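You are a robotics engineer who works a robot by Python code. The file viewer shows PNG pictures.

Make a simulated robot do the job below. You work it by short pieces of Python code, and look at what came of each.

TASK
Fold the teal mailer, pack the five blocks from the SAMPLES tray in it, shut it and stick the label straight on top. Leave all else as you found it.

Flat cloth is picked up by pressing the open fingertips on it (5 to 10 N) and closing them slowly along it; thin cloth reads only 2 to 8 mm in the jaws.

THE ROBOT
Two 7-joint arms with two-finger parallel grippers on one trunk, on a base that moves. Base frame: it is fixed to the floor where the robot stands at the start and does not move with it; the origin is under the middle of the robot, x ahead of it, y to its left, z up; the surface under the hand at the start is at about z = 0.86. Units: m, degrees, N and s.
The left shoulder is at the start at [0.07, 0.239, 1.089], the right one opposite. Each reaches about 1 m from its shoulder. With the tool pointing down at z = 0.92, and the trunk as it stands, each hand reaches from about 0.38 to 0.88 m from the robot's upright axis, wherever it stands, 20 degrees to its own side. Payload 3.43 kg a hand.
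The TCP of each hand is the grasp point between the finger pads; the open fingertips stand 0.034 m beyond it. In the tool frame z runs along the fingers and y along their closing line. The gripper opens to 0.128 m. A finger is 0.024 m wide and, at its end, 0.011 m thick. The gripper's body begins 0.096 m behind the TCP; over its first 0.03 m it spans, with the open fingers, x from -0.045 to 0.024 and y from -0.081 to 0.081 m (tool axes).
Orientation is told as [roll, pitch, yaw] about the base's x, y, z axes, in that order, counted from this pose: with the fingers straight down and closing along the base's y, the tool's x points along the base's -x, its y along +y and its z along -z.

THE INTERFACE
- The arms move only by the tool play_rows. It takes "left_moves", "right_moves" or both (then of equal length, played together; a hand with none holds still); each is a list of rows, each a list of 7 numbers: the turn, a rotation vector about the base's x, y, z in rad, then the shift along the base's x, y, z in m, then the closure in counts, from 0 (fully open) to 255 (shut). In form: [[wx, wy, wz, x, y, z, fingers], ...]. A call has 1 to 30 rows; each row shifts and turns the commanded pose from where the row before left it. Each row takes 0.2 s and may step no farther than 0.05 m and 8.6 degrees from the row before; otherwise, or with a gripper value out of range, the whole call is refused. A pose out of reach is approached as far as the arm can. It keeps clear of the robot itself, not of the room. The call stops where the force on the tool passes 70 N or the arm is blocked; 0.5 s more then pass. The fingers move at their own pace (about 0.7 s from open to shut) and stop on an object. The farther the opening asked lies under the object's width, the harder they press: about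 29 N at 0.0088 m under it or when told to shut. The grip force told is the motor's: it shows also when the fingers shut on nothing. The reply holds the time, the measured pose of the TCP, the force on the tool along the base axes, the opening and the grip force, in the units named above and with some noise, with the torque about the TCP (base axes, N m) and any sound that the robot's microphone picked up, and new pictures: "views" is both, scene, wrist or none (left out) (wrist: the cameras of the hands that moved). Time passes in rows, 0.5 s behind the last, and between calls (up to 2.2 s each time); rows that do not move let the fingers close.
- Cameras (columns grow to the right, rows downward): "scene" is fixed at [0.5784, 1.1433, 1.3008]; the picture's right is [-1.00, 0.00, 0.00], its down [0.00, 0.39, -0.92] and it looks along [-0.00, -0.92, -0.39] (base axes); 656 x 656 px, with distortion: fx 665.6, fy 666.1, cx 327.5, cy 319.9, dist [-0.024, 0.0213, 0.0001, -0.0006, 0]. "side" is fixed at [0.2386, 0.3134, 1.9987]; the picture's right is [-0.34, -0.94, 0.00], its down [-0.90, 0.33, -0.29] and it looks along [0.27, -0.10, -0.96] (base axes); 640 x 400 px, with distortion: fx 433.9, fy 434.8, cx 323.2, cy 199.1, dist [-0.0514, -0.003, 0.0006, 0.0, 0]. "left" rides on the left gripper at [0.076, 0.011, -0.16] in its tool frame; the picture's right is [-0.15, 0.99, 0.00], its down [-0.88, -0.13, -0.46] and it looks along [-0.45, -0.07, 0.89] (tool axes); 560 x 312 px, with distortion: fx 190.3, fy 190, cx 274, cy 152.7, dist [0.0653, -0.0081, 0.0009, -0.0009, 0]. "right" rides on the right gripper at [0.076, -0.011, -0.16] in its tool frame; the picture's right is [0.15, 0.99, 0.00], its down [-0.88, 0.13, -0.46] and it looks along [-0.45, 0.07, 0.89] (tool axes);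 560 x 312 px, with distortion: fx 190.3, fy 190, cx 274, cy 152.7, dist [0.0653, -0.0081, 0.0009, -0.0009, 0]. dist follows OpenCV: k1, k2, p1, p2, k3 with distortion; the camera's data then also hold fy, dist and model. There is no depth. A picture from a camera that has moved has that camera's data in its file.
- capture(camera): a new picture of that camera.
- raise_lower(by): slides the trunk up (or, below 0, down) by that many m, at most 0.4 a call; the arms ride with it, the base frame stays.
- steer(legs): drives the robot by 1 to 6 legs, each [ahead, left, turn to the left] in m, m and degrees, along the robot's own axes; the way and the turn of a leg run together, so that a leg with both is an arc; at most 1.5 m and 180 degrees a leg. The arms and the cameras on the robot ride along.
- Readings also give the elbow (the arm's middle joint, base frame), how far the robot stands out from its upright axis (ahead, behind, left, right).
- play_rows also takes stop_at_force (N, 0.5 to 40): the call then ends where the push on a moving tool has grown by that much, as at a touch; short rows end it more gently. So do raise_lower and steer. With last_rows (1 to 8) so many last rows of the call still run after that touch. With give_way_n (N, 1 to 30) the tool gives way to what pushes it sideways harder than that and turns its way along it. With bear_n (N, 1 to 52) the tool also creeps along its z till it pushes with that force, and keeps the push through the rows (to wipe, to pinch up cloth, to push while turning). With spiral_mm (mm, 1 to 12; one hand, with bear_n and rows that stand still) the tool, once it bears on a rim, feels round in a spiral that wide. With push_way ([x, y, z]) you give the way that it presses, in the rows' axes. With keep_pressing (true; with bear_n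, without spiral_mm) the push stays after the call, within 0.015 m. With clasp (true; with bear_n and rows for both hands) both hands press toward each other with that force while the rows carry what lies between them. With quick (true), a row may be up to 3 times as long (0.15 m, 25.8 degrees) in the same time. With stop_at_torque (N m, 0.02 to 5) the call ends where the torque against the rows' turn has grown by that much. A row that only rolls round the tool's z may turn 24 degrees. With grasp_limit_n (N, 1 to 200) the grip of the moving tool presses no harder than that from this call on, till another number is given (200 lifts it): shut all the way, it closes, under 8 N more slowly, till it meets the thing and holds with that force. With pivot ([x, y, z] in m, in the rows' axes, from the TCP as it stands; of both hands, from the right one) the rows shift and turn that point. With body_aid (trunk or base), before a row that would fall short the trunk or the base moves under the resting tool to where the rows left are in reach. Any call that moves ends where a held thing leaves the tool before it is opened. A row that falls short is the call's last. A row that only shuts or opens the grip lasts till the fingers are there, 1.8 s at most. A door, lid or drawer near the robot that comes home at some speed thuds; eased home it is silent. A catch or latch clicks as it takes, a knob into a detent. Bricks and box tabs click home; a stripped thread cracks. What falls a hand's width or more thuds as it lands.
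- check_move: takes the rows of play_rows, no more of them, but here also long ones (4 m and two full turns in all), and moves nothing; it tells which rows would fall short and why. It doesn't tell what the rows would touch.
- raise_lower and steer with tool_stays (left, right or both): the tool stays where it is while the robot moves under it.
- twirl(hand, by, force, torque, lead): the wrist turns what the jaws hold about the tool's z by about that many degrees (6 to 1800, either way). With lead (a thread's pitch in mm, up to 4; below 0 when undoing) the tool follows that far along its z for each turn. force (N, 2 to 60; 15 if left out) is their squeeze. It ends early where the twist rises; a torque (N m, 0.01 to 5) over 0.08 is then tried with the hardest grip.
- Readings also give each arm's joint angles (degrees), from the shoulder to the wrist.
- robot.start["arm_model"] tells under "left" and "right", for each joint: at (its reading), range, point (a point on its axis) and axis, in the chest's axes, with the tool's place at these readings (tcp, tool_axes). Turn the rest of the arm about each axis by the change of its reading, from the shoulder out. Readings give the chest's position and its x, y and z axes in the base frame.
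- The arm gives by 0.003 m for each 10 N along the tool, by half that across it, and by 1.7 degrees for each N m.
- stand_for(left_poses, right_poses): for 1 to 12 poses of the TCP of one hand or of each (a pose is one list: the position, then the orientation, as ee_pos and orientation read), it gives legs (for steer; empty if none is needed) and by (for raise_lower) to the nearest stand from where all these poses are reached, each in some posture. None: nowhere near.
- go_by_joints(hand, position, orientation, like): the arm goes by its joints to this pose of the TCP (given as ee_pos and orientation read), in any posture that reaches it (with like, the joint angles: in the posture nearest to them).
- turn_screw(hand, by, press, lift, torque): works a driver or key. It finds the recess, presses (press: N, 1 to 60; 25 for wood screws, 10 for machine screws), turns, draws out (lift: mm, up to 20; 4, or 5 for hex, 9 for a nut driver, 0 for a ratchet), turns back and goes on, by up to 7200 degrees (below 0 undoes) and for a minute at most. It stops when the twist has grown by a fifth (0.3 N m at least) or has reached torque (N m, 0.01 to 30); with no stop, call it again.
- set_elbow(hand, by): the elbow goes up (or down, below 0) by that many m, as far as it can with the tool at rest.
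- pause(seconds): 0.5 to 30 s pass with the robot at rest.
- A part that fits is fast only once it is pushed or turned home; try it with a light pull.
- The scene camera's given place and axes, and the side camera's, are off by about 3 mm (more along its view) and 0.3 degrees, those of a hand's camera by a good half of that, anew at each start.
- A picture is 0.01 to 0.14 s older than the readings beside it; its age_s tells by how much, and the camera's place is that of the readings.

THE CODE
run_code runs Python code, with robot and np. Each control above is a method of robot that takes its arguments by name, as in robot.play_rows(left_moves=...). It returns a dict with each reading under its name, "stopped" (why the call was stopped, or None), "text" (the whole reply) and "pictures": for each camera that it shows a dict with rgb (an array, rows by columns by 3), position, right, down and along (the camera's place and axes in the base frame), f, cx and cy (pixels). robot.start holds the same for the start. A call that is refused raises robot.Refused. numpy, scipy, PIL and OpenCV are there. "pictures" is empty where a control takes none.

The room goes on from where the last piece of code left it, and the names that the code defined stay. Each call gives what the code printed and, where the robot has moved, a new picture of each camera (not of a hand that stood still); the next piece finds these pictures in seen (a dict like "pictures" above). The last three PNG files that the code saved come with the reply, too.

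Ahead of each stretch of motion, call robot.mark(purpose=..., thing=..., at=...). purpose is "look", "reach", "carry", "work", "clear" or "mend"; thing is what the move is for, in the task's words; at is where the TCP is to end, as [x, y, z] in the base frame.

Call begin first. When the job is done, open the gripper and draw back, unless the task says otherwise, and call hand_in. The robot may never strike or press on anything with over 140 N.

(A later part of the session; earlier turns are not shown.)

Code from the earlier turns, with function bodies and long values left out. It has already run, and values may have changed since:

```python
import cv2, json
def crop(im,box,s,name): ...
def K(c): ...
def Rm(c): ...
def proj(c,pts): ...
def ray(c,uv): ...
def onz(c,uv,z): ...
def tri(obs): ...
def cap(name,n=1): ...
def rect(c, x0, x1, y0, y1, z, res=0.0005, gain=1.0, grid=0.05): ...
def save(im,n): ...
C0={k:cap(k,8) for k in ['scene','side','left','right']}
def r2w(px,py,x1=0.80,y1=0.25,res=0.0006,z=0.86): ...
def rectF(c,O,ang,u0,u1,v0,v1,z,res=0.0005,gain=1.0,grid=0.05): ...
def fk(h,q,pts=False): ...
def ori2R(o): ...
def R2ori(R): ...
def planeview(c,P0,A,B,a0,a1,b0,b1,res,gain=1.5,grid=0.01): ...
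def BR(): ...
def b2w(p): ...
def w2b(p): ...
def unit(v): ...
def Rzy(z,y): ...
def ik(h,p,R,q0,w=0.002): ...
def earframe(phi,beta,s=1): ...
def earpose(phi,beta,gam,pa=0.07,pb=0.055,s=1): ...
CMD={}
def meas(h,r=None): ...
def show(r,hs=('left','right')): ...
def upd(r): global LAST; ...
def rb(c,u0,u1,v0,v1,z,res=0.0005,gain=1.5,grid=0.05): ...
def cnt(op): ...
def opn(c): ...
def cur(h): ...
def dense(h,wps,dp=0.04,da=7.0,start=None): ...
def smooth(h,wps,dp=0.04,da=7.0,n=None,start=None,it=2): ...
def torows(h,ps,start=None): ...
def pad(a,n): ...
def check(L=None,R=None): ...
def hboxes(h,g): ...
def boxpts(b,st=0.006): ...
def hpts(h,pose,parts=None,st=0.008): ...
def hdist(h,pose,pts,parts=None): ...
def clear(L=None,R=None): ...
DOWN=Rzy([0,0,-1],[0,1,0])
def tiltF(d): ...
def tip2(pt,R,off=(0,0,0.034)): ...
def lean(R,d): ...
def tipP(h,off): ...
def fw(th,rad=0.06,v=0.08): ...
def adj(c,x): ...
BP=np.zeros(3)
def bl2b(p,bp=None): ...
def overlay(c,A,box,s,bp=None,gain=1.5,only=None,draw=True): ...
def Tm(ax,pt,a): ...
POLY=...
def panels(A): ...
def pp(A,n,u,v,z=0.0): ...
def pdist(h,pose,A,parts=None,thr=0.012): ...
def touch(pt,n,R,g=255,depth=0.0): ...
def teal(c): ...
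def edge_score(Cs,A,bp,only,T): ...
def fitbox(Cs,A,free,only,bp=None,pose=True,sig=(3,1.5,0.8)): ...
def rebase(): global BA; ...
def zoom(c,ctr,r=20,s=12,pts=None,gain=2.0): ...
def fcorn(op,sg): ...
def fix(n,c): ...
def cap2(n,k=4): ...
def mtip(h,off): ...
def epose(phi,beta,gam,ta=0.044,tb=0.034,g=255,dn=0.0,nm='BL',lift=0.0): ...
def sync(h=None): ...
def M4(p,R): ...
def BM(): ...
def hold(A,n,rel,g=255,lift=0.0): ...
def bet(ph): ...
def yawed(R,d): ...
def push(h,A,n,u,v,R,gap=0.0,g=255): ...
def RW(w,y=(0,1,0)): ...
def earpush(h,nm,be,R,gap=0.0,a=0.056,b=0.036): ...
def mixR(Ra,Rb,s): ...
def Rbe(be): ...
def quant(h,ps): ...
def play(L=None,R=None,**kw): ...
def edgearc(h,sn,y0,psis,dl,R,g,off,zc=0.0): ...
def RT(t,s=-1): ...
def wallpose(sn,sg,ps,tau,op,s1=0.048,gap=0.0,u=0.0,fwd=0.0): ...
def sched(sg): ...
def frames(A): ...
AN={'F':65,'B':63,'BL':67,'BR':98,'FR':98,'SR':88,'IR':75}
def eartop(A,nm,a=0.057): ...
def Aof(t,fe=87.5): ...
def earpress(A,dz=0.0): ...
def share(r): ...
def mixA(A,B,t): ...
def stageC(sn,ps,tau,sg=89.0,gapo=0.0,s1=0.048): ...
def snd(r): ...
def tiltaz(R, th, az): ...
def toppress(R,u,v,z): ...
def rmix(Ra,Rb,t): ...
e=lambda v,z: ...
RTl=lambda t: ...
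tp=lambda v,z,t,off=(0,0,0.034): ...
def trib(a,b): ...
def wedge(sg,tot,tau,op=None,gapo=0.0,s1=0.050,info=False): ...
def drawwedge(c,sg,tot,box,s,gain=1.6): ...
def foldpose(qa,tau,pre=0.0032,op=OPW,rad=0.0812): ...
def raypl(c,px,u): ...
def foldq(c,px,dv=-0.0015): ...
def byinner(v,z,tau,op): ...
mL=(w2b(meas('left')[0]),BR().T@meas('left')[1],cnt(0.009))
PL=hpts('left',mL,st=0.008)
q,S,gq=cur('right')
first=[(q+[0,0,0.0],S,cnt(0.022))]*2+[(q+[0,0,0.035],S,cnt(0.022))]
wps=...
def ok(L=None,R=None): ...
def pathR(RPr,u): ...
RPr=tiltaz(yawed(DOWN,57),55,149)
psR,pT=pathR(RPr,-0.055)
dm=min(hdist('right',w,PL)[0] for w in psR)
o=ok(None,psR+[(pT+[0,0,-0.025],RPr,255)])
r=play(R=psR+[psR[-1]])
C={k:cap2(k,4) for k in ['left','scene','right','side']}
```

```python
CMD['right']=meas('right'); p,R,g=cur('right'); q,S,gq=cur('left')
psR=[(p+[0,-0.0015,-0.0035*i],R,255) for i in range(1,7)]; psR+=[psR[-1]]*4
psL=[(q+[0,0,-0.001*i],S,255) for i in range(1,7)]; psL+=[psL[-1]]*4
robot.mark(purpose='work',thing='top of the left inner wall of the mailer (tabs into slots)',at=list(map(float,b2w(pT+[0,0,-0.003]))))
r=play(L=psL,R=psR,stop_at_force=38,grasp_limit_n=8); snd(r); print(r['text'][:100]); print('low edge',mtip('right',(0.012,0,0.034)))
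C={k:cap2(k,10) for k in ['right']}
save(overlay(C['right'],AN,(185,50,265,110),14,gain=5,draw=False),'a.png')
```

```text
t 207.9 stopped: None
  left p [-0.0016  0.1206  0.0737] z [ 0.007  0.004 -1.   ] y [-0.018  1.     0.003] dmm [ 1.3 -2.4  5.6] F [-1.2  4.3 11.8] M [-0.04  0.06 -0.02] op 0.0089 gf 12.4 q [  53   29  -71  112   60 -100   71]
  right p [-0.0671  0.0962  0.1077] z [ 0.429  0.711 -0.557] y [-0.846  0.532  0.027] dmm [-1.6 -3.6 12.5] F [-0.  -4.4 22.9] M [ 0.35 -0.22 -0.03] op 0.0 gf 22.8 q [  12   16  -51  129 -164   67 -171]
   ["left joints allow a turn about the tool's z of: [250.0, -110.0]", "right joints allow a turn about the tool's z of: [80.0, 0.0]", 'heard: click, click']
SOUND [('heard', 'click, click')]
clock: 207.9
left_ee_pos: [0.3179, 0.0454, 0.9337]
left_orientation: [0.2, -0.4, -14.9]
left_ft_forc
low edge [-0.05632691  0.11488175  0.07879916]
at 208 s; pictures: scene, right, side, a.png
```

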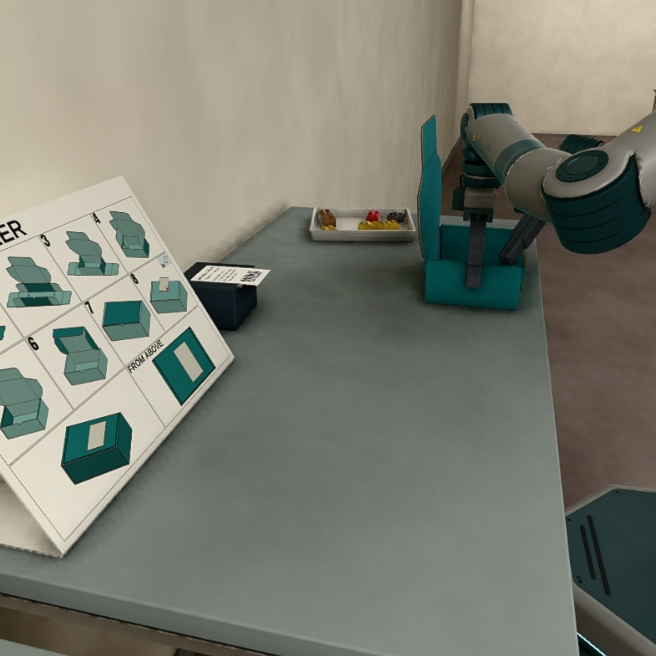

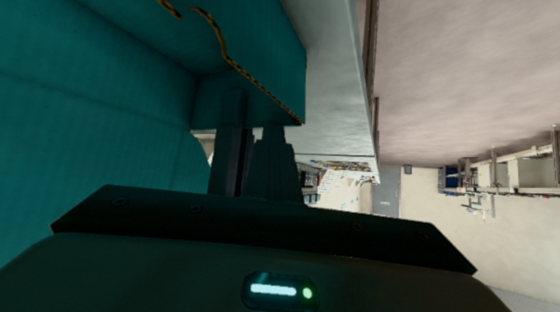

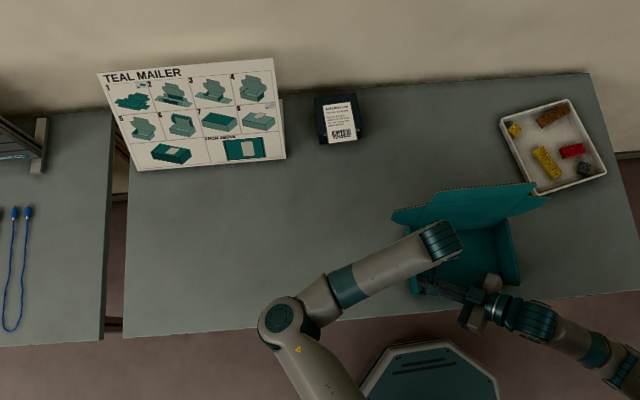

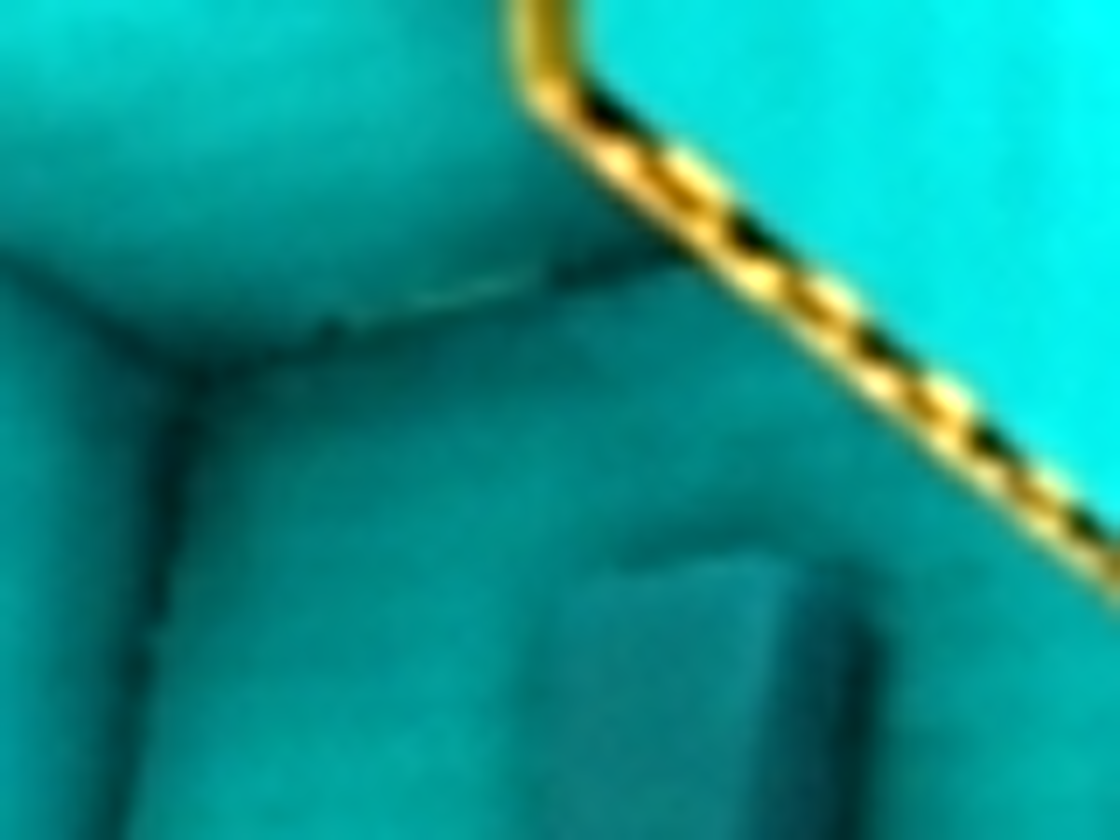

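```python
rr=robot.capture(camera='side'); print({k:(v if k!='pictures' else None) for k,v in rr.items() if k not in ('rgb',)} if len(str(rr.get('text','')))<600 else rr['text'])
cs=cap2('side',30); c=cap2('scene',30)
save(rb(cs,0.10,0.50,-0.56,-0.16,0.024,res=0.0004,gain=1.8,grid=0.02),'a.png')
save(overlay(c,AN,(300,195,425,250),10,gain=1.5,draw=False),'b.png')
print(C0.keys(), [ (k,np.round(v['position'],3)) for k,v in C0.items()])
save(rb(C0['right'],0.10,0.50,-0.56,-0.16,0.024,res=0.0004,gain=1.3,grid=0.02),'c.png')
```

```text
{'stopped': None, 'text': 'taken', 'taken': '', 'pictures': None}
dict_keys(['scene', 'side', 'left', 'right']) [('scene', array([0.578, 1.143, 1.301])), ('side', array([0.239, 0.313, 1.999])), ('left', array([0.661, 0.136, 1.191])), ('right', array([ 0.39 , -0.395,  1.218]))]
at 208 s; pictures: a.png, b.png, c.png
```

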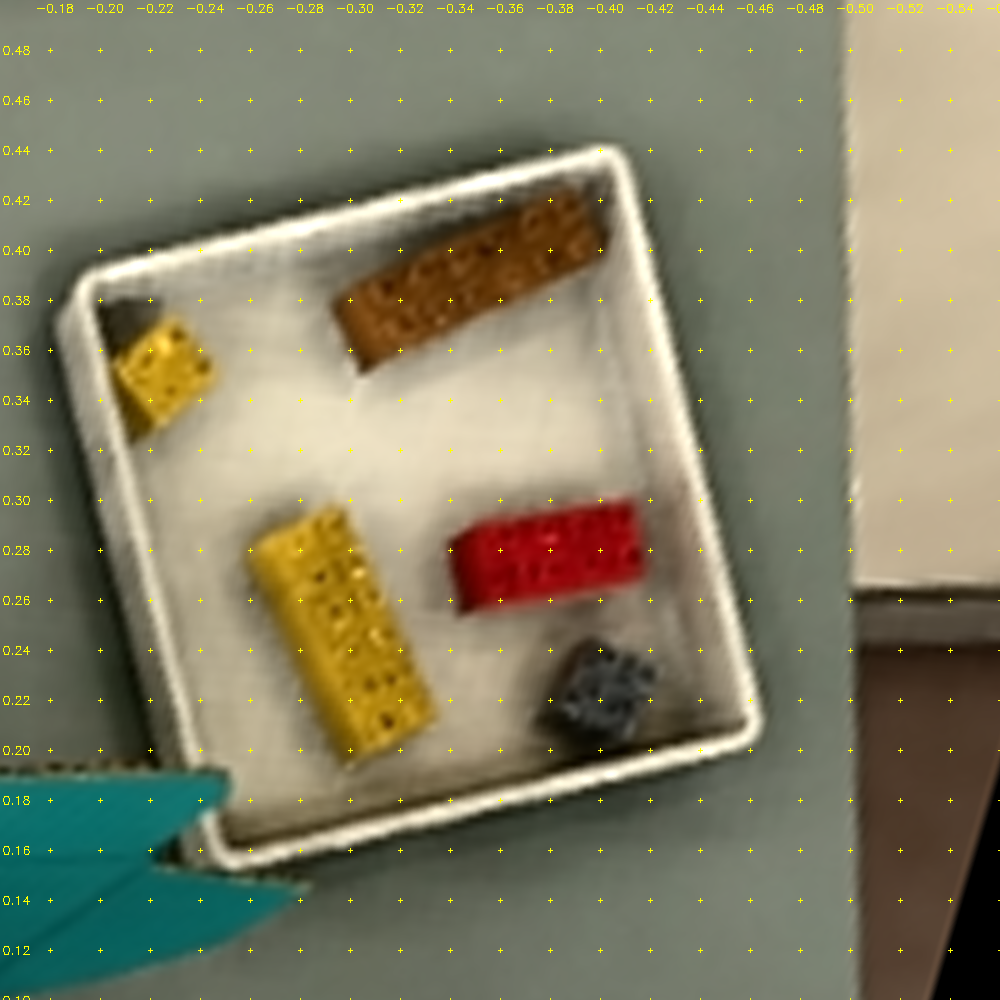

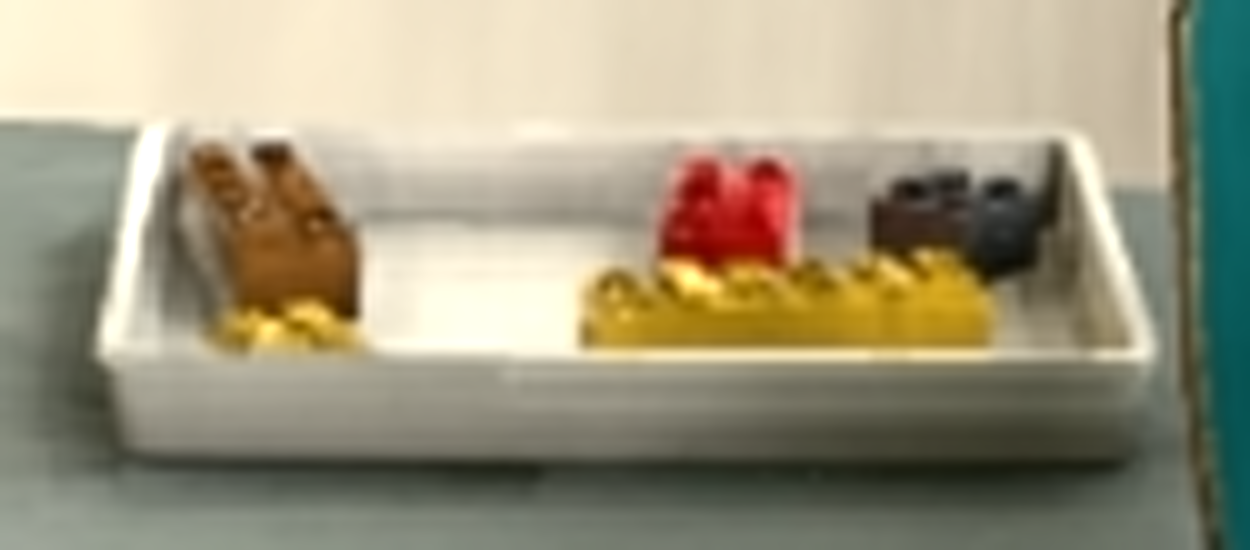

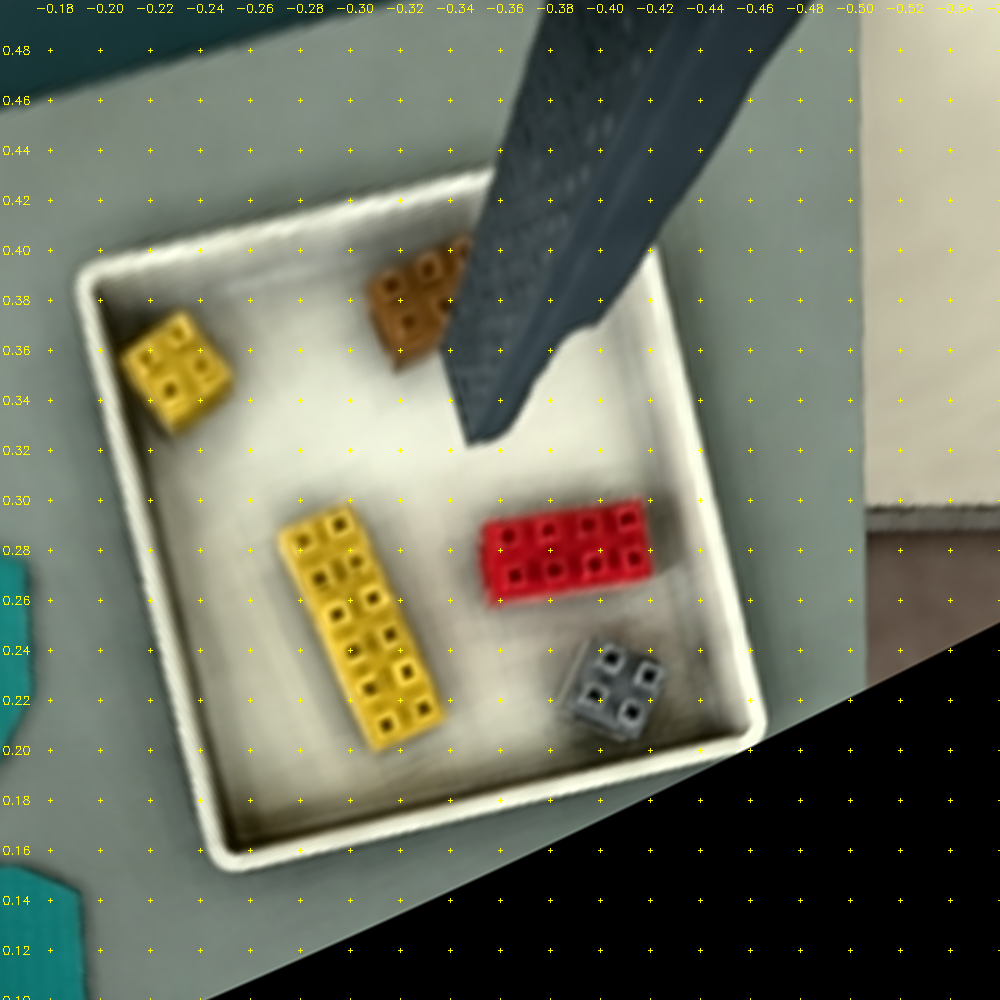

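```python
print(POLY['WL'],POLY['tuck'],POLY['lid'],POLY['F'])
BL={'ylong':(0.2503,-0.3053,24.7),'red':(0.2813,-0.3884,-81.2),'grey':(0.2261,-0.4086,-25.3),'ysmall':(0.3554,-0.2294,-53.1),'brown':(0.393,-0.355,-65.3)}
YD=lambda y: yawed(DOWN,y)
p,R,g=cur('right'); q,S,gq=cur('left')
u_,v_,y_=BL['ylong']
f=[(p+[0,0,0.018],R,255),(p+[0,-0.012,0.034],R,255)]
W=[(np.array([-0.055,0.0,0.14]),rmix(R,YD(15),0.15),255),(np.array([-0.02,-0.15,0.15]),rmix(R,YD(15),0.75),cnt(0.02)),(np.array([0.03,-0.30,0.15]),YD(15),cnt(0.04)),(np.array([u_-0.04,v_-0.01,0.135]),YD(y_),cnt(0.052)),(np.array([u_,v_,0.095]),YD(y_),cnt(0.052))]
psR=f+smooth('right',W,dp=0.045,start=f[-1])
fl=[(q+[0,0,0.003],S,gq),(q+[0,-0.002,0.005],S,cnt(0.024)),(q+[0,-0.002,0.005],S,cnt(0.024)),(q+[0,-0.002,0.005],S,cnt(0.024)),(q+[0,-0.002,0.03],S,cnt(0.024))]
W=[(q+[0,-0.002,0.075],S,cnt(0.024)),(np.array([0.0,0.2,0.19]),YD(-20),cnt(0.03)),(np.array([0.04,0.30,0.26]),YD(-88),cnt(0.04))]
psL=fl+smooth('left',W,dp=0.04,start=fl[-1])
print(len(psL),len(psR)); clear(psL,psR)
print([x for x in [pdist('right',w,AN,thr=0.015) for w in psR[2:]] if x],[x for x in [pdist('left',w,AN,thr=0.015) for w in psL[5:]] if x]); print(ok(psL,psR))
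```

```text
[(np.float64(0.16), 0.114), (np.float64(0.162), 0.126), (np.float64(0.174), 0.147), (np.float64(0.196), 0.166), (np.float64(0.225), 0.183), (np.float64(0.278), 0.183), (np.float64(0.302), 0.114)] [(np.float64(0.3085), -0.109), (np.float64(0.363), -0.109), (np.float64(0.379), -0.093), (np.float64(0.379), 0.093), (np.float64(0.363), 0.109), (np.float64(0.3085), 0.109)] [(np.float64(0.1565), -0.114), (np.float64(0.3085), -0.114), (np.float64(0.3085), 0.114), (np.float64(0.1565), 0.114)] [(np.float64(-0.079), -0.122), (np.float64(-0.156), -0.122), (np.float64(-0.156), 0.122), (np.float64(-0.079), 0.122)]
19 19
hand-hand (0.0221, 'fin+') row 0 lowest body {'left': np.float64(0.167), 'right': np.float64(0.121)}
[] []
(True, 'every row is in reach')
at 208 s; pictures: scene, side
```

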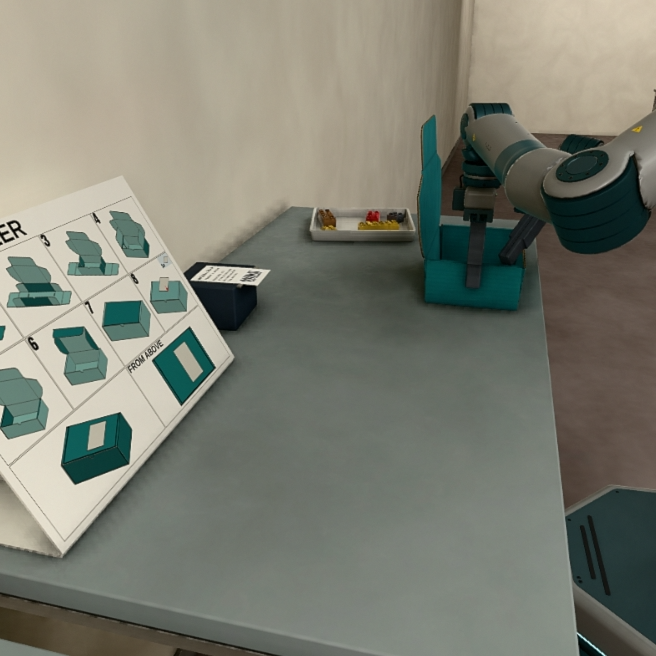

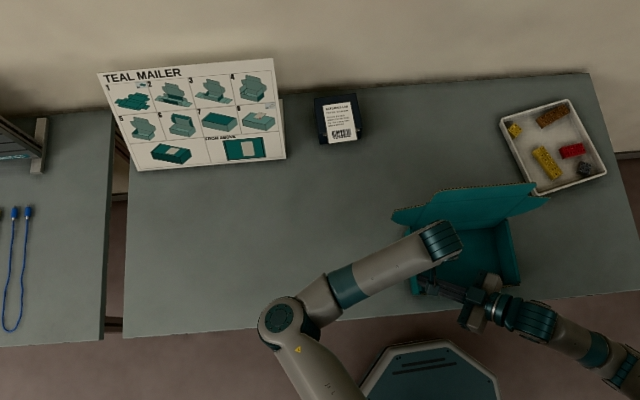

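```python
robot.mark(purpose='reach',thing='long yellow block',at=list(map(float,b2w([u_,v_,0.042]))))
r=play(L=psL,R=psR+[psR[-1]],grasp_limit_n=200); snd(r)
cr=cap2('right',6); cs=cap2('side',10); c=cap2('scene',10); cl=cap2('left',4)
save(rb(cr,0.14,0.46,-0.48,-0.16,0.0265,res=0.00032,gain=1.3,grid=0.02),'a.png')
save(overlay(cs,AN,(385,175,555,305),6,gain=2.5,draw=False),'b.png')
```

```text
t 212.7 stopped: None
  left p [0.0403 0.2981 0.259 ] z [-0.002 -0.005 -1.   ] y [ 0.999  0.038 -0.002] dmm [ 0.3 -1.9 -1. ] F [ 0.  -0.5 -0.3] M [-0.03 -0.04  0.02] op 0.0399 gf 0.1 q [  77   51  -70  112   86 -102  -33]
  right p [ 0.2498 -0.3074  0.0945] z [-0.002 -0.003 -1.   ] y [-0.418  0.908 -0.002] dmm [-0.5 -2.1 -0.5] F [-0.4  0.9 -1.3] M [-0.02  0.   -0.02] op 0.0518 gf 0.1 q [  73   36  -82   65 -102   82 -172]
   ["left joints allow a turn about the tool's z of: [140.0, -200.0]", "right joints allow a turn about the tool's z of: [350.0, 0.0]"]
at 213 s; pictures: scene, right, left, side, a.png, b.png
```

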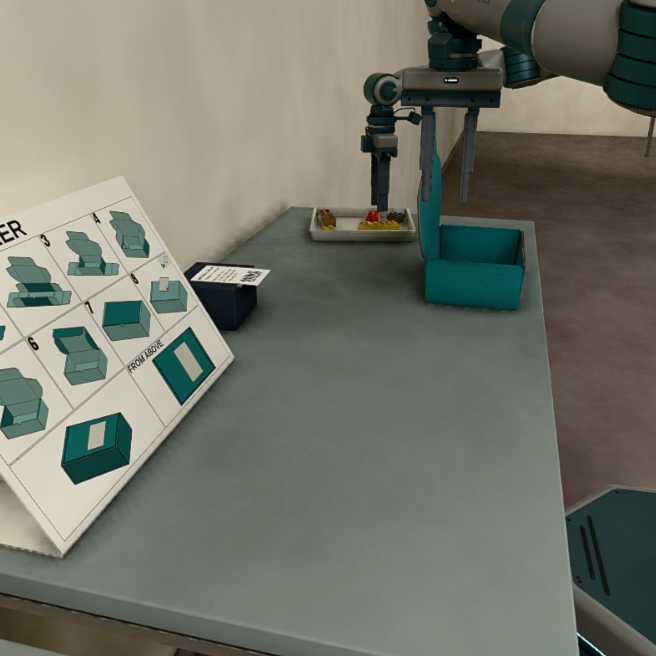

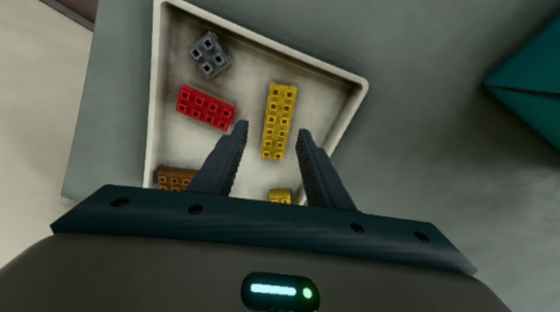

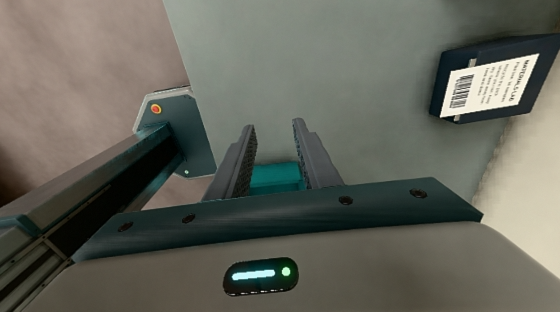

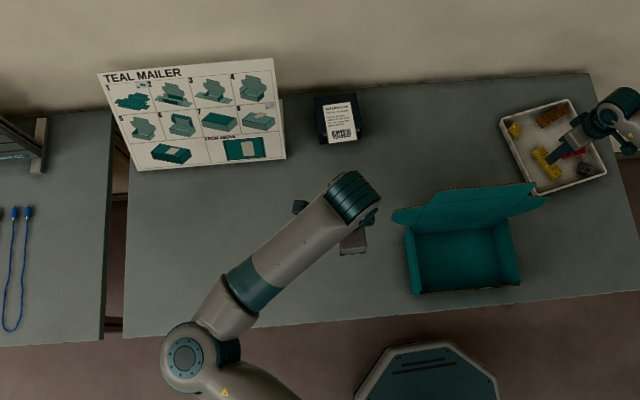

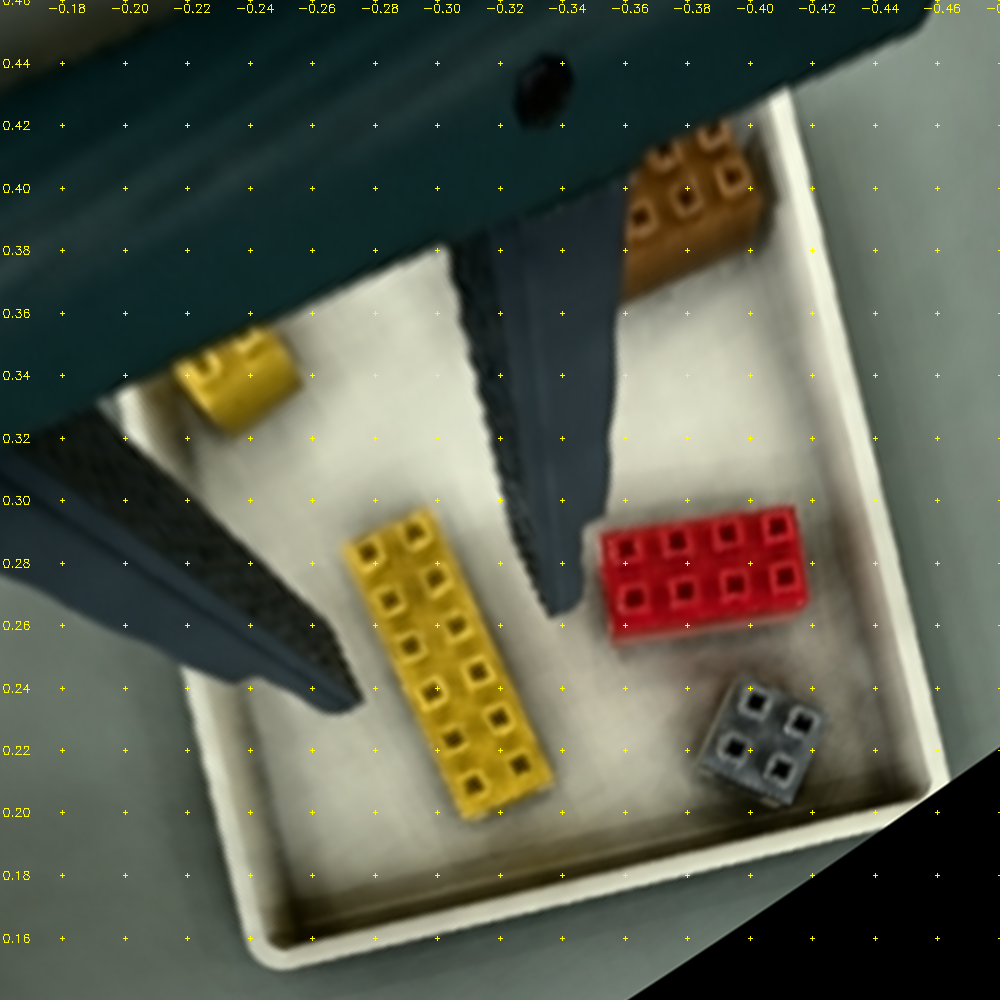

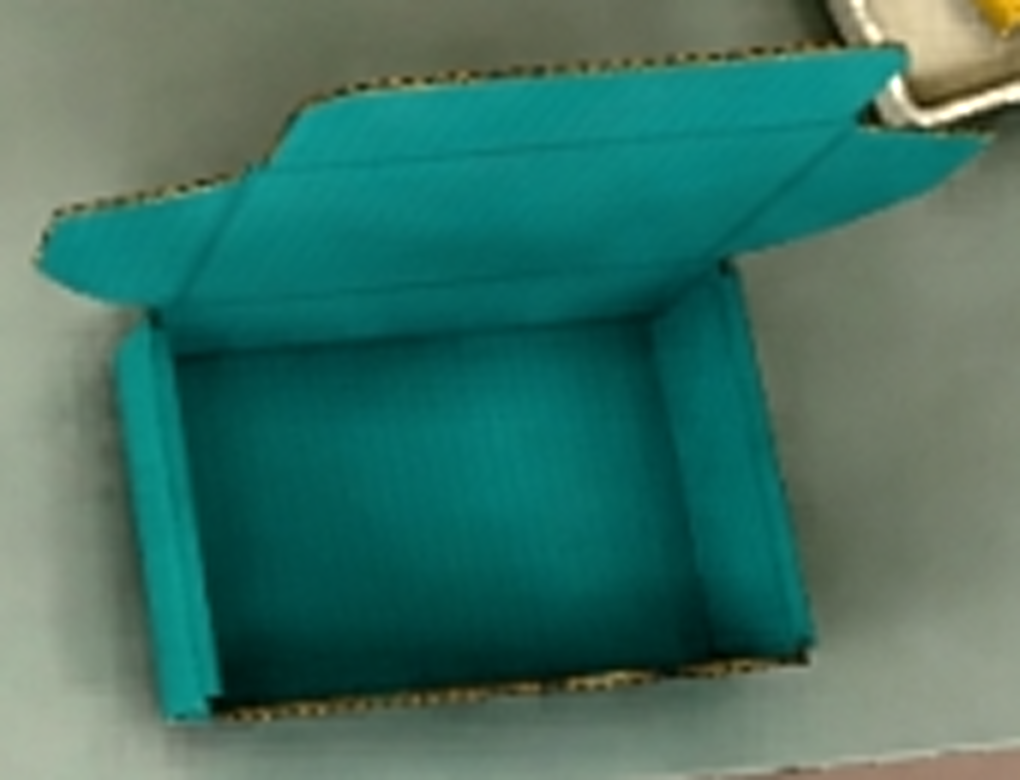

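```python
CLab=cl
def px2(c,uvz): return proj(c,b2w(np.array([uvz],float)))[0]
def pj(c,P): return proj(c,b2w(np.array(P,float)))
def tri2(obs): p,res=tri(obs); return w2b(p).round(4),np.round(res,4)
# rim corners (centre of rim) from rectified views
def fromrect(c,u,v,z): return px2(c,(u,v,z))
rimC0={'bl':(0.5-864*0.0004,-0.16-228*0.0004),'tl':(0.5-275*0.0004,-0.16-86*0.0004),'br':(0.5-727*0.0004,-0.16-759*0.0004)}
rimS={'bl':(0.5-860*0.0004,-0.16-226*0.0004),'tl':(0.5-280*0.0004,-0.16-88*0.0004),'br':(0.5-730*0.0004,-0.16-754*0.0004)}
for k in rimC0: print(k,tri2([(C0['right'],fromrect(C0['right'],*rimC0[k],0.024)),(cs,fromrect(cs,*rimS[k],0.024))]))
im=overlay(c,AN,(300,195,425,250),10,gain=1.5,draw=False)
def dot(im,c,P,box,s,col=(255,0,255)):
    for uv in pj(c,P): cv2.circle(im,tuple(np.round((uv-box[:2]+0.5)*s-0.5).astype(int)),3,col,-1)
bx=np.array((300,195,425,250))
for z,col in ((0.0265,(255,0,255)),(0.003,(0,0,255))):
    dot(im,c,[(0.46-y*0.00032,-0.16-x*0.00032,z) for x,y in [(368,552),(474,785),(627,548),(634,598),(735,748),(756,702)]],bx,10,col)
for z,col in ((0.03,(0,200,0)),(0.0,(0,0,0))):
    dot(im,c,[(0.157,-0.251,z),(0.388,-0.196,z),(0.21,-0.46,z),(0.438,-0.405,z)],bx,10,col)
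save(im,'a.png')
save(overlay(cr,AN,(140,0,380,215),5,gain=1.3,draw=False),'b.png')
```

```text
bl (array([ 0.1552, -0.2508,  0.0243]), array([0.0009, 0.0009]))
tl (array([ 0.3882, -0.1948,  0.0255]), array([0.0008, 0.0008]))
br (array([ 0.2098, -0.4665,  0.018 ]), array([0.0004, 0.0004]))
at 213 s; pictures: a.png, b.png
```

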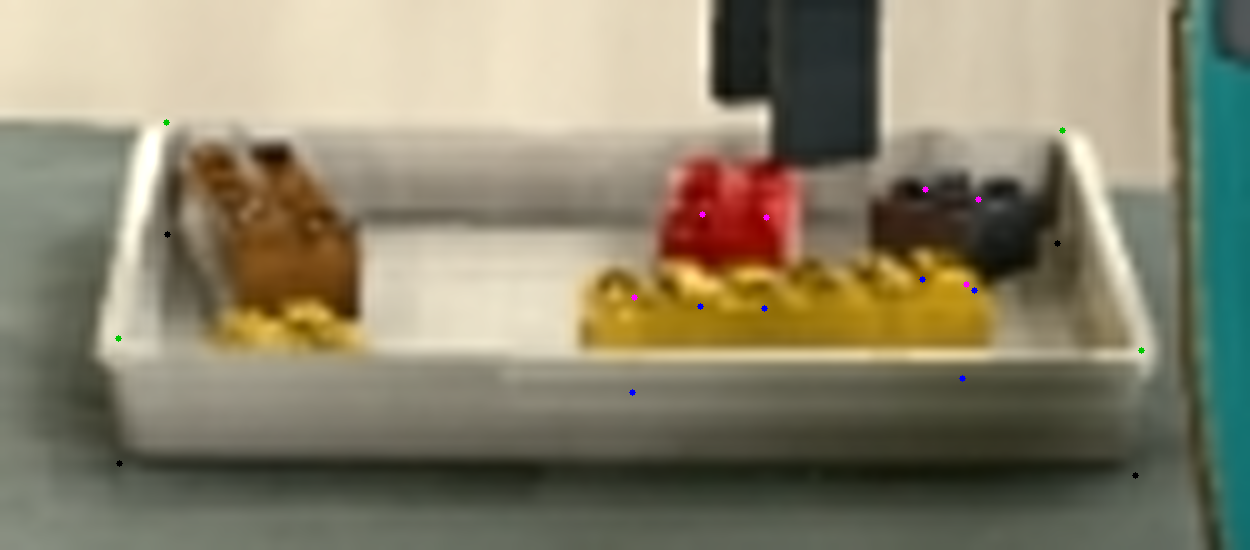

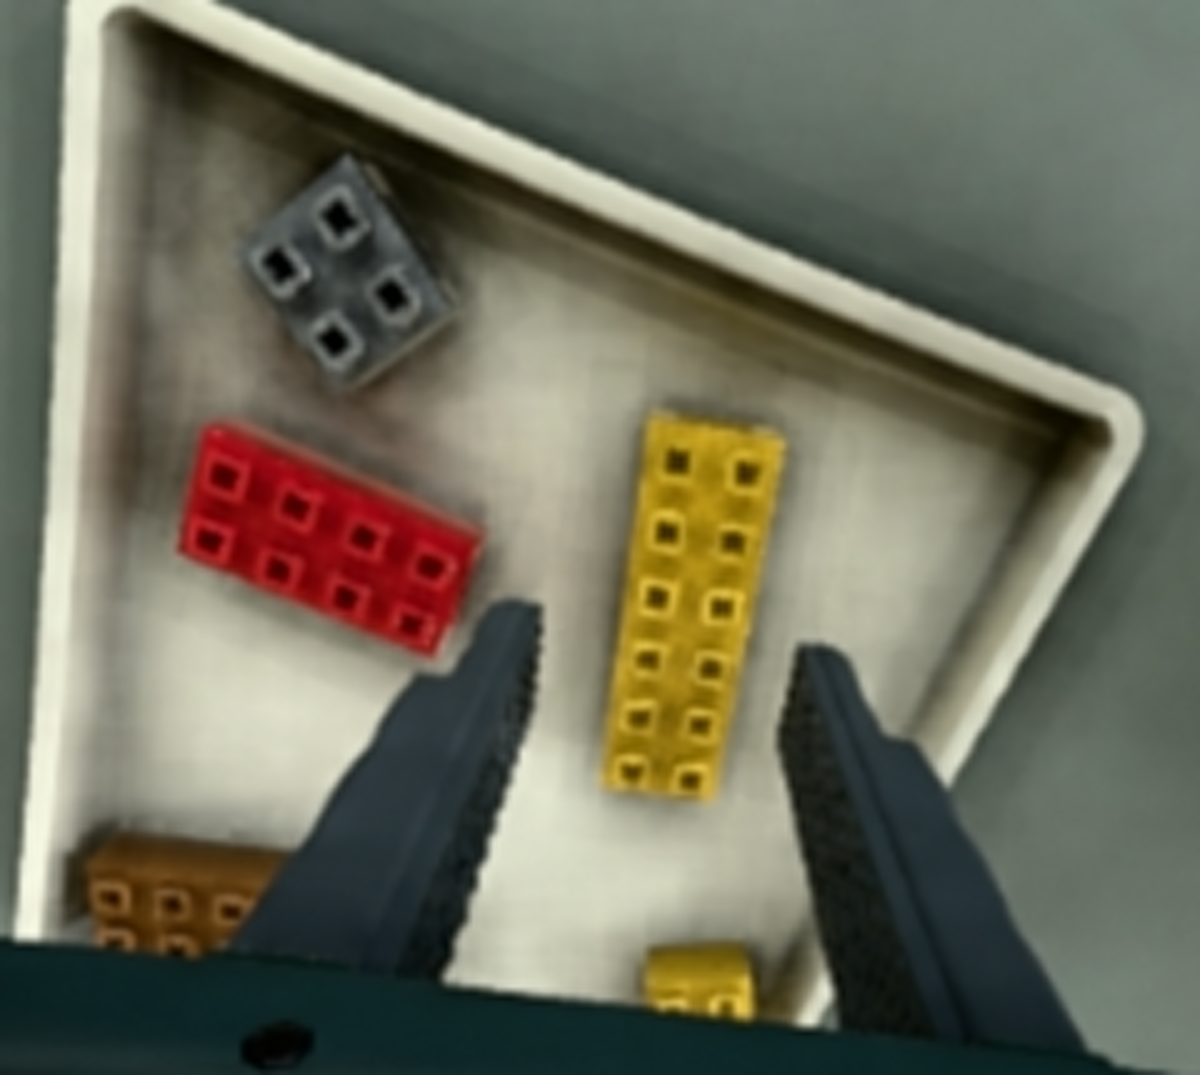

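```python
AN.update(F=85.5,B=85)
A,b=fitbox({'side':cs,'scene':c},AN,['F','B'],['F','B','lid','WL','WR','tuck','SL','SR'],sig=(1.5,0.8))
BP[:]=b; AN.update(F=A['F'],B=A['B'])
ZG=0.044; ZT_=0.138
def grab(uv,yaw,op,ask=0.026,z=ZG,thing=''):
    CMD['right']=meas('right'); p,R,g=cur('right'); Rg=YD(yaw); t=np.array([uv[0],uv[1],z])
    ps=[(np.r_[t[:2],0.5*(p[2]+0.062)],Rg,cnt(op)),(np.r_[t[:2],0.06],Rg,cnt(op)),(t,Rg,cnt(op)),(t,Rg,cnt(op))]
    robot.mark(purpose='reach',thing=thing,at=list(map(float,b2w(t))))
    r=play(R=ps+[(t,Rg,cnt(ask))],stop_at_force=None) if 0 else play(R=ps+[(t,Rg,cnt(ask))]*2)
    return r
def carry(dst,thing,ask=0.026,z=ZG+0.001):
    p,R,g=cur('right'); Rd=YD(BP[2]); d=bl2b([dst[0],dst[1],z])
    f=[(p+[0,0,0.025],R,g)]
    W=[(p+[0,0,0.06],R,g),(np.array([min(p[0],0.13),-0.315,ZT_]),rmix(R,Rd,0.5),g),(np.array([d[0]+0.005,-0.255,ZT_+0.004]),Rd,g),(np.array([d[0],d[1]-0.015,ZT_+0.004]),Rd,g),(d+[0,0,0.06],Rd,g),(d+[0,0,0.012],Rd,g)]
    ps=f+smooth('right',W,dp=0.045,start=f[0],it=1)
    bad=[x for x in [pdist('right',w,AN,thr=0.007) for w in ps] if x and set(x)-{'base'}]; o=ok(None,ps); print(len(ps),bad,o)
    assert not bad and o[0]
    robot.mark(purpose='carry',thing=thing,at=list(map(float,b2w(d))))
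    r=play(R=ps); CMD['right']=meas('right')
    assert r['right_opening']>0.028 and not r['stopped']
    r=play(R=[(d+[0,0,0.004],Rd,g),(d,Rd,g),(d,Rd,g)]); return r
r=grab((0.249,-0.3027),24.3,0.052,thing='long yellow block')
assert 0.029<r['right_opening']<0.034
r=carry((0.010,0.024),'long yellow block')
```

```text
bp [ 1.100e-03 -9.000e-04  9.779e-01] {'F': np.float64(86.5), 'B': np.float64(85.5), 'BL': 90, 'BR': 90, 'FR': 90, 'SR': 90, 'IR': 180, 'FL': 90, 'SL': 90, 'IL': 180}
t 214.6 stopped: None
  right p [ 0.2514 -0.3023  0.0451] z [ 0.002 -0.001 -1.   ] y [-0.412  0.911 -0.002] dmm [2.4 0.4 1.1] F [ 0.   0.9 -0.1] M [ 0.   -0.01  0.01] op 0.0311 gf 14.6 q [  74   34  -93   62  -96   73 -172]
   ["right joints allow a turn about the tool's z of: [350.0, 0.0]"]
15 [] (True, 'every row is in reach')
t 218.9 stopped: None
  right p [0.0103 0.0236 0.0583] z [ 0.005  0.    -1.   ] y [-0.019  1.    -0.   ] dmm [-0.3  0.3  1.3] F [ 0.6 -0.   0.4] M [ 0.01  0.03 -0.01] op 0.0311 gf 14.3 q [  72   15  -97  101 -110   82  -89]
   ["right joints allow a turn about the tool's z of: [280.0, -80.0]"]
t 219.9 stopped: None
  right p [0.0109 0.0222 0.0451] z [-0.005 -0.002 -1.   ] y [-0.011  1.    -0.002] dmm [ 0.2 -1.1  0.1] F [-0.2  0.3 -0.7] M [ 0.01 -0.03 -0.01] op 0.0311 gf 14.6 q [  71   15  -97  100 -110   82  -89]
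   ["right joints allow a turn about the tool's z of: [280.0, -80.0]"]
at 220 s; pictures: scene, right, side
```

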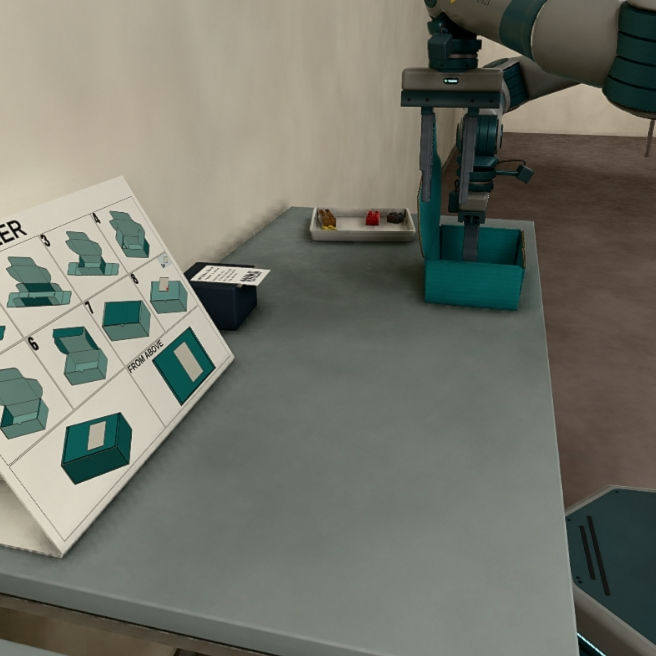

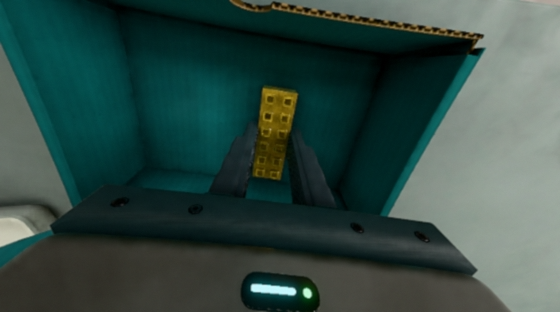

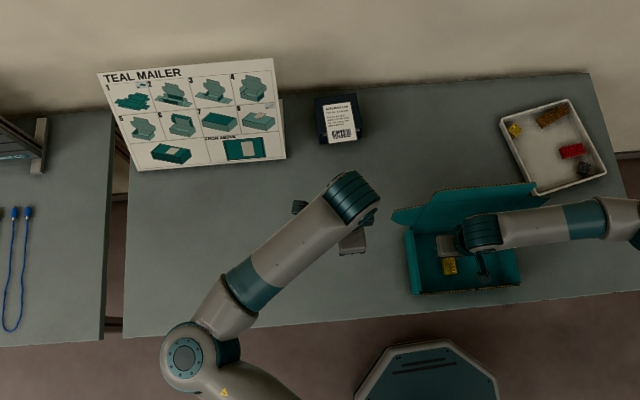

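```python
def leave(hover,yaw,op,thing,prev,oprel=0.039,zh=0.092,dz=-0.0015):
    p,R,g=cur('right'); Rn=YD(yaw); h=np.array([hover[0],hover[1],zh]); go=cnt(oprel); pd_=p+[0,0,dz]
    robot.mark(purpose='clear',thing=prev,at=list(map(float,b2w(p+[0,0,0.05]))))
    f=[(pd_,R,g),(pd_,R,go),(pd_+[0,0,0.025],R,go)]
    W=[(p+[0,0,0.06],R,go),(np.array([p[0],p[1]-0.02,ZT_]),R,go),(np.array([0.015,-0.25,ZT_]),R,go),(np.array([0.13,-0.325,0.13]),rmix(R,Rn,0.55),cnt(op)),(h+[-0.012,-0.003,0.018],Rn,cnt(op)),(h,Rn,cnt(op))]
    ps=smooth('right',W,dp=0.045,start=f[-1],it=1)
    bad=[x for x in [pdist('right',w,AN,thr=0.007) for w in ps] if x and set(x)-{'base'}]; o=ok(None,f+ps); print(len(ps),bad,o)
    assert not bad and o[0]
    r=play(R=f,quiet=True); assert r['right_opening']>0.035, r['right_opening']
    robot.mark(purpose='reach',thing=thing,at=list(map(float,b2w(np.r_[hover,ZG]))))
    r=play(R=ps+[ps[-1]]); snd(r); return r
def fingers(im,uv,yaw,op,u1,v1,res):
    y=np.array([-np.sin(np.radians(yaw)),np.cos(np.radians(yaw))]); x=np.array([y[1],-y[0]])
    for s in (1,-1):
        P=np.array([np.array(uv)+s*y*(op/2+a)+x*b for a,b in ((0,-.012),(0,.012),(.011,.012),(.011,-.012))])
        cv2.polylines(im,[np.round(np.c_[(v1-P[:,1])/res,(u1-P[:,0])/res]).astype(np.int32)],True,(255,0,255),1)
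    return im
def look(uv,yaw,op,name='a.png',w=0.08):
    cr=cap2('right',6); res=0.00018
    im=rb(cr,uv[0]-w,uv[0]+w,uv[1]-w,uv[1]+w,0.027,res=res,gain=1.3,grid=0.01); save(fingers(im,uv,yaw,op,uv[0]+w,uv[1]+w,res),name); return cr
r=leave((0.2321,-0.409),-24.5,0.041,'grey block','long yellow block')
cr=look((0.2321,-0.409),-24.5,0.041)
```

```text
14 [] (True, 'every row is in reach')
t 225.7 stopped: None
  right p [ 0.2333 -0.4094  0.0925] z [-0.002  0.001 -1.   ] y [0.416 0.909 0.   ] dmm [ 1.2 -0.4  0.5] F [ 0.1 -0.1 -0.3] M [-0.   -0.02  0.02] op 0.039 gf 0.0 q [  75   45  -89   66  -96   77 -131]
   ["right joints allow a turn about the tool's z of: [300.0, -40.0]"]
at 226 s; pictures: scene, right, side, a.png
```

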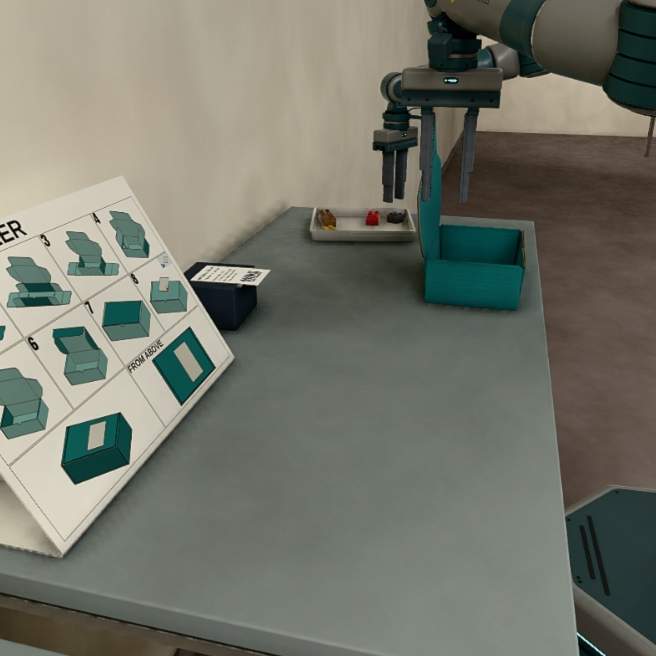

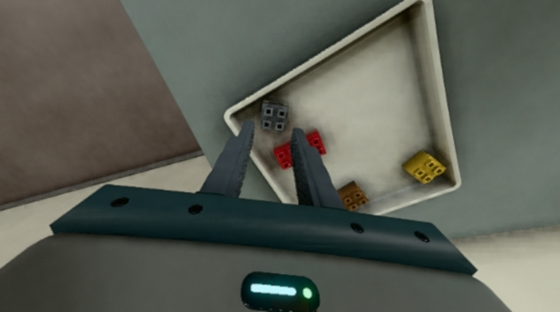

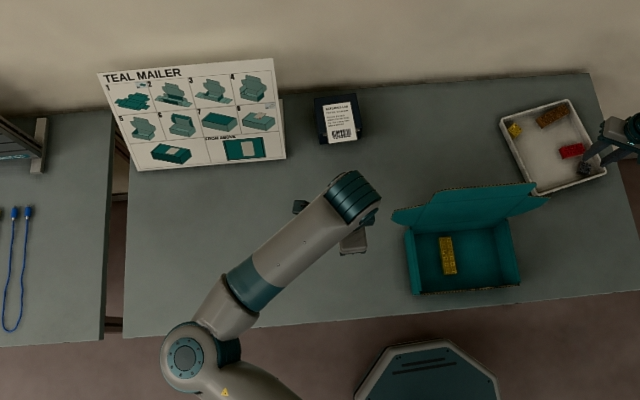

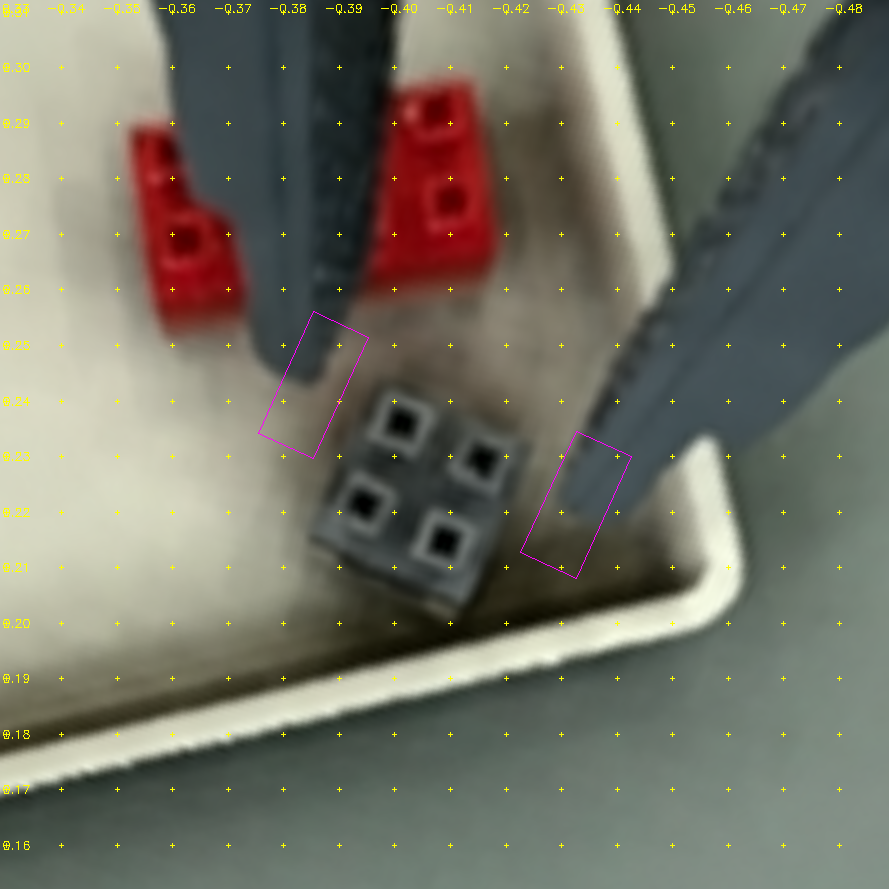

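```python
def grab(uv,yaw,op,ask=0.026,z=ZG,thing=''):
    CMD['right']=meas('right'); p,R,g=cur('right'); Rg=YD(yaw); t=np.array([uv[0],uv[1],z]); go=cnt(op)
    robot.mark(purpose='reach',thing=thing,at=list(map(float,b2w(t))))
    r=play(R=[(np.r_[t[:2],0.5*(p[2]+0.067)],Rg,go),(np.r_[t[:2],0.067],Rg,go)]); CMD['right']=meas('right')
    r=play(R=[(np.r_[t[:2],0.062],Rg,go),(t,Rg,go)],stop_at_force=5)
    if r['stopped']: return r
    return play(R=[(t,Rg,cnt(ask))]*2)
r=grab((0.2324,-0.4083),-25,0.043,thing='grey block')
assert not r['stopped'] and 0.029<r['right_opening']<0.034
r=carry((-0.006,0.072),'grey block',z=ZG-0.0005)
```

```text
t 226.5 stopped: None
  right p [ 0.2313 -0.4086  0.066 ] z [-0.002 -0.001 -1.   ] y [ 0.423  0.906 -0.002] dmm [-1.1 -0.3 -1. ] F [-0.  -0.9  0. ] M [-0.02  0.03 -0.02] op 0.043 gf 0.1 q [  74   44  -91   64  -95   74 -131]
   ["right joints allow a turn about the tool's z of: [300.0, -40.0]"]
t 228.0 stopped: None
  right p [ 0.234  -0.409   0.0462] z [-0.001  0.002 -1.   ] y [0.426 0.905 0.002] dmm [ 1.6 -0.7  2.2] F [-0.2  0.7  0.4] M [0.02 0.01 0.03] op 0.043 gf 0.1 q [  73   43  -91   62  -95   72 -132]
   ["right joints allow a turn about the tool's z of: [300.0, -40.0]"]
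t 228.7 stopped: None
  right p [ 0.234  -0.4085  0.046 ] z [-0.002  0.003 -1.   ] y [0.426 0.905 0.002] dmm [ 1.6 -0.2  2. ] F [-0.7 -0.1 -1.2] M [-0.03  0.02  0.03] op 0.0308 gf 14.7 q [  73   43  -91   61  -95   72 -132]
   ["right joints allow a turn about the tool's z of: [300.0, -40.0]"]
17 [] (True, 'every row is in reach')
t 233.4 stopped: None
  right p [-0.0054  0.0718  0.0553] z [-0.     0.003 -1.   ] y [-0.012  1.     0.003] dmm [ 0.8  0.8 -0.2] F [-0.1 -0.  -0.8] M [-0.01 -0.01  0.01] op 0.0308 gf 14.1 q [  71    9  -97   98 -110   83  -85]
   ["right joints allow a turn about the tool's z of: [280.0, -90.0]"]
t 234.2 stopped: None
  right p [-0.0057  0.071   0.0455] z [-0.002 -0.009 -1.   ] y [-0.021  1.    -0.009] dmm [0.5 0.  2. ] F [-0.2 -0.7  0. ] M [ 0.01  0.01 -0.01] op 0.0308 gf 14.2 q [  70    9  -98   97 -111   82  -86]
   ["right joints allow a turn about the tool's z of: [280.0, -90.0]"]
at 234 s; pictures: scene, right, side
```

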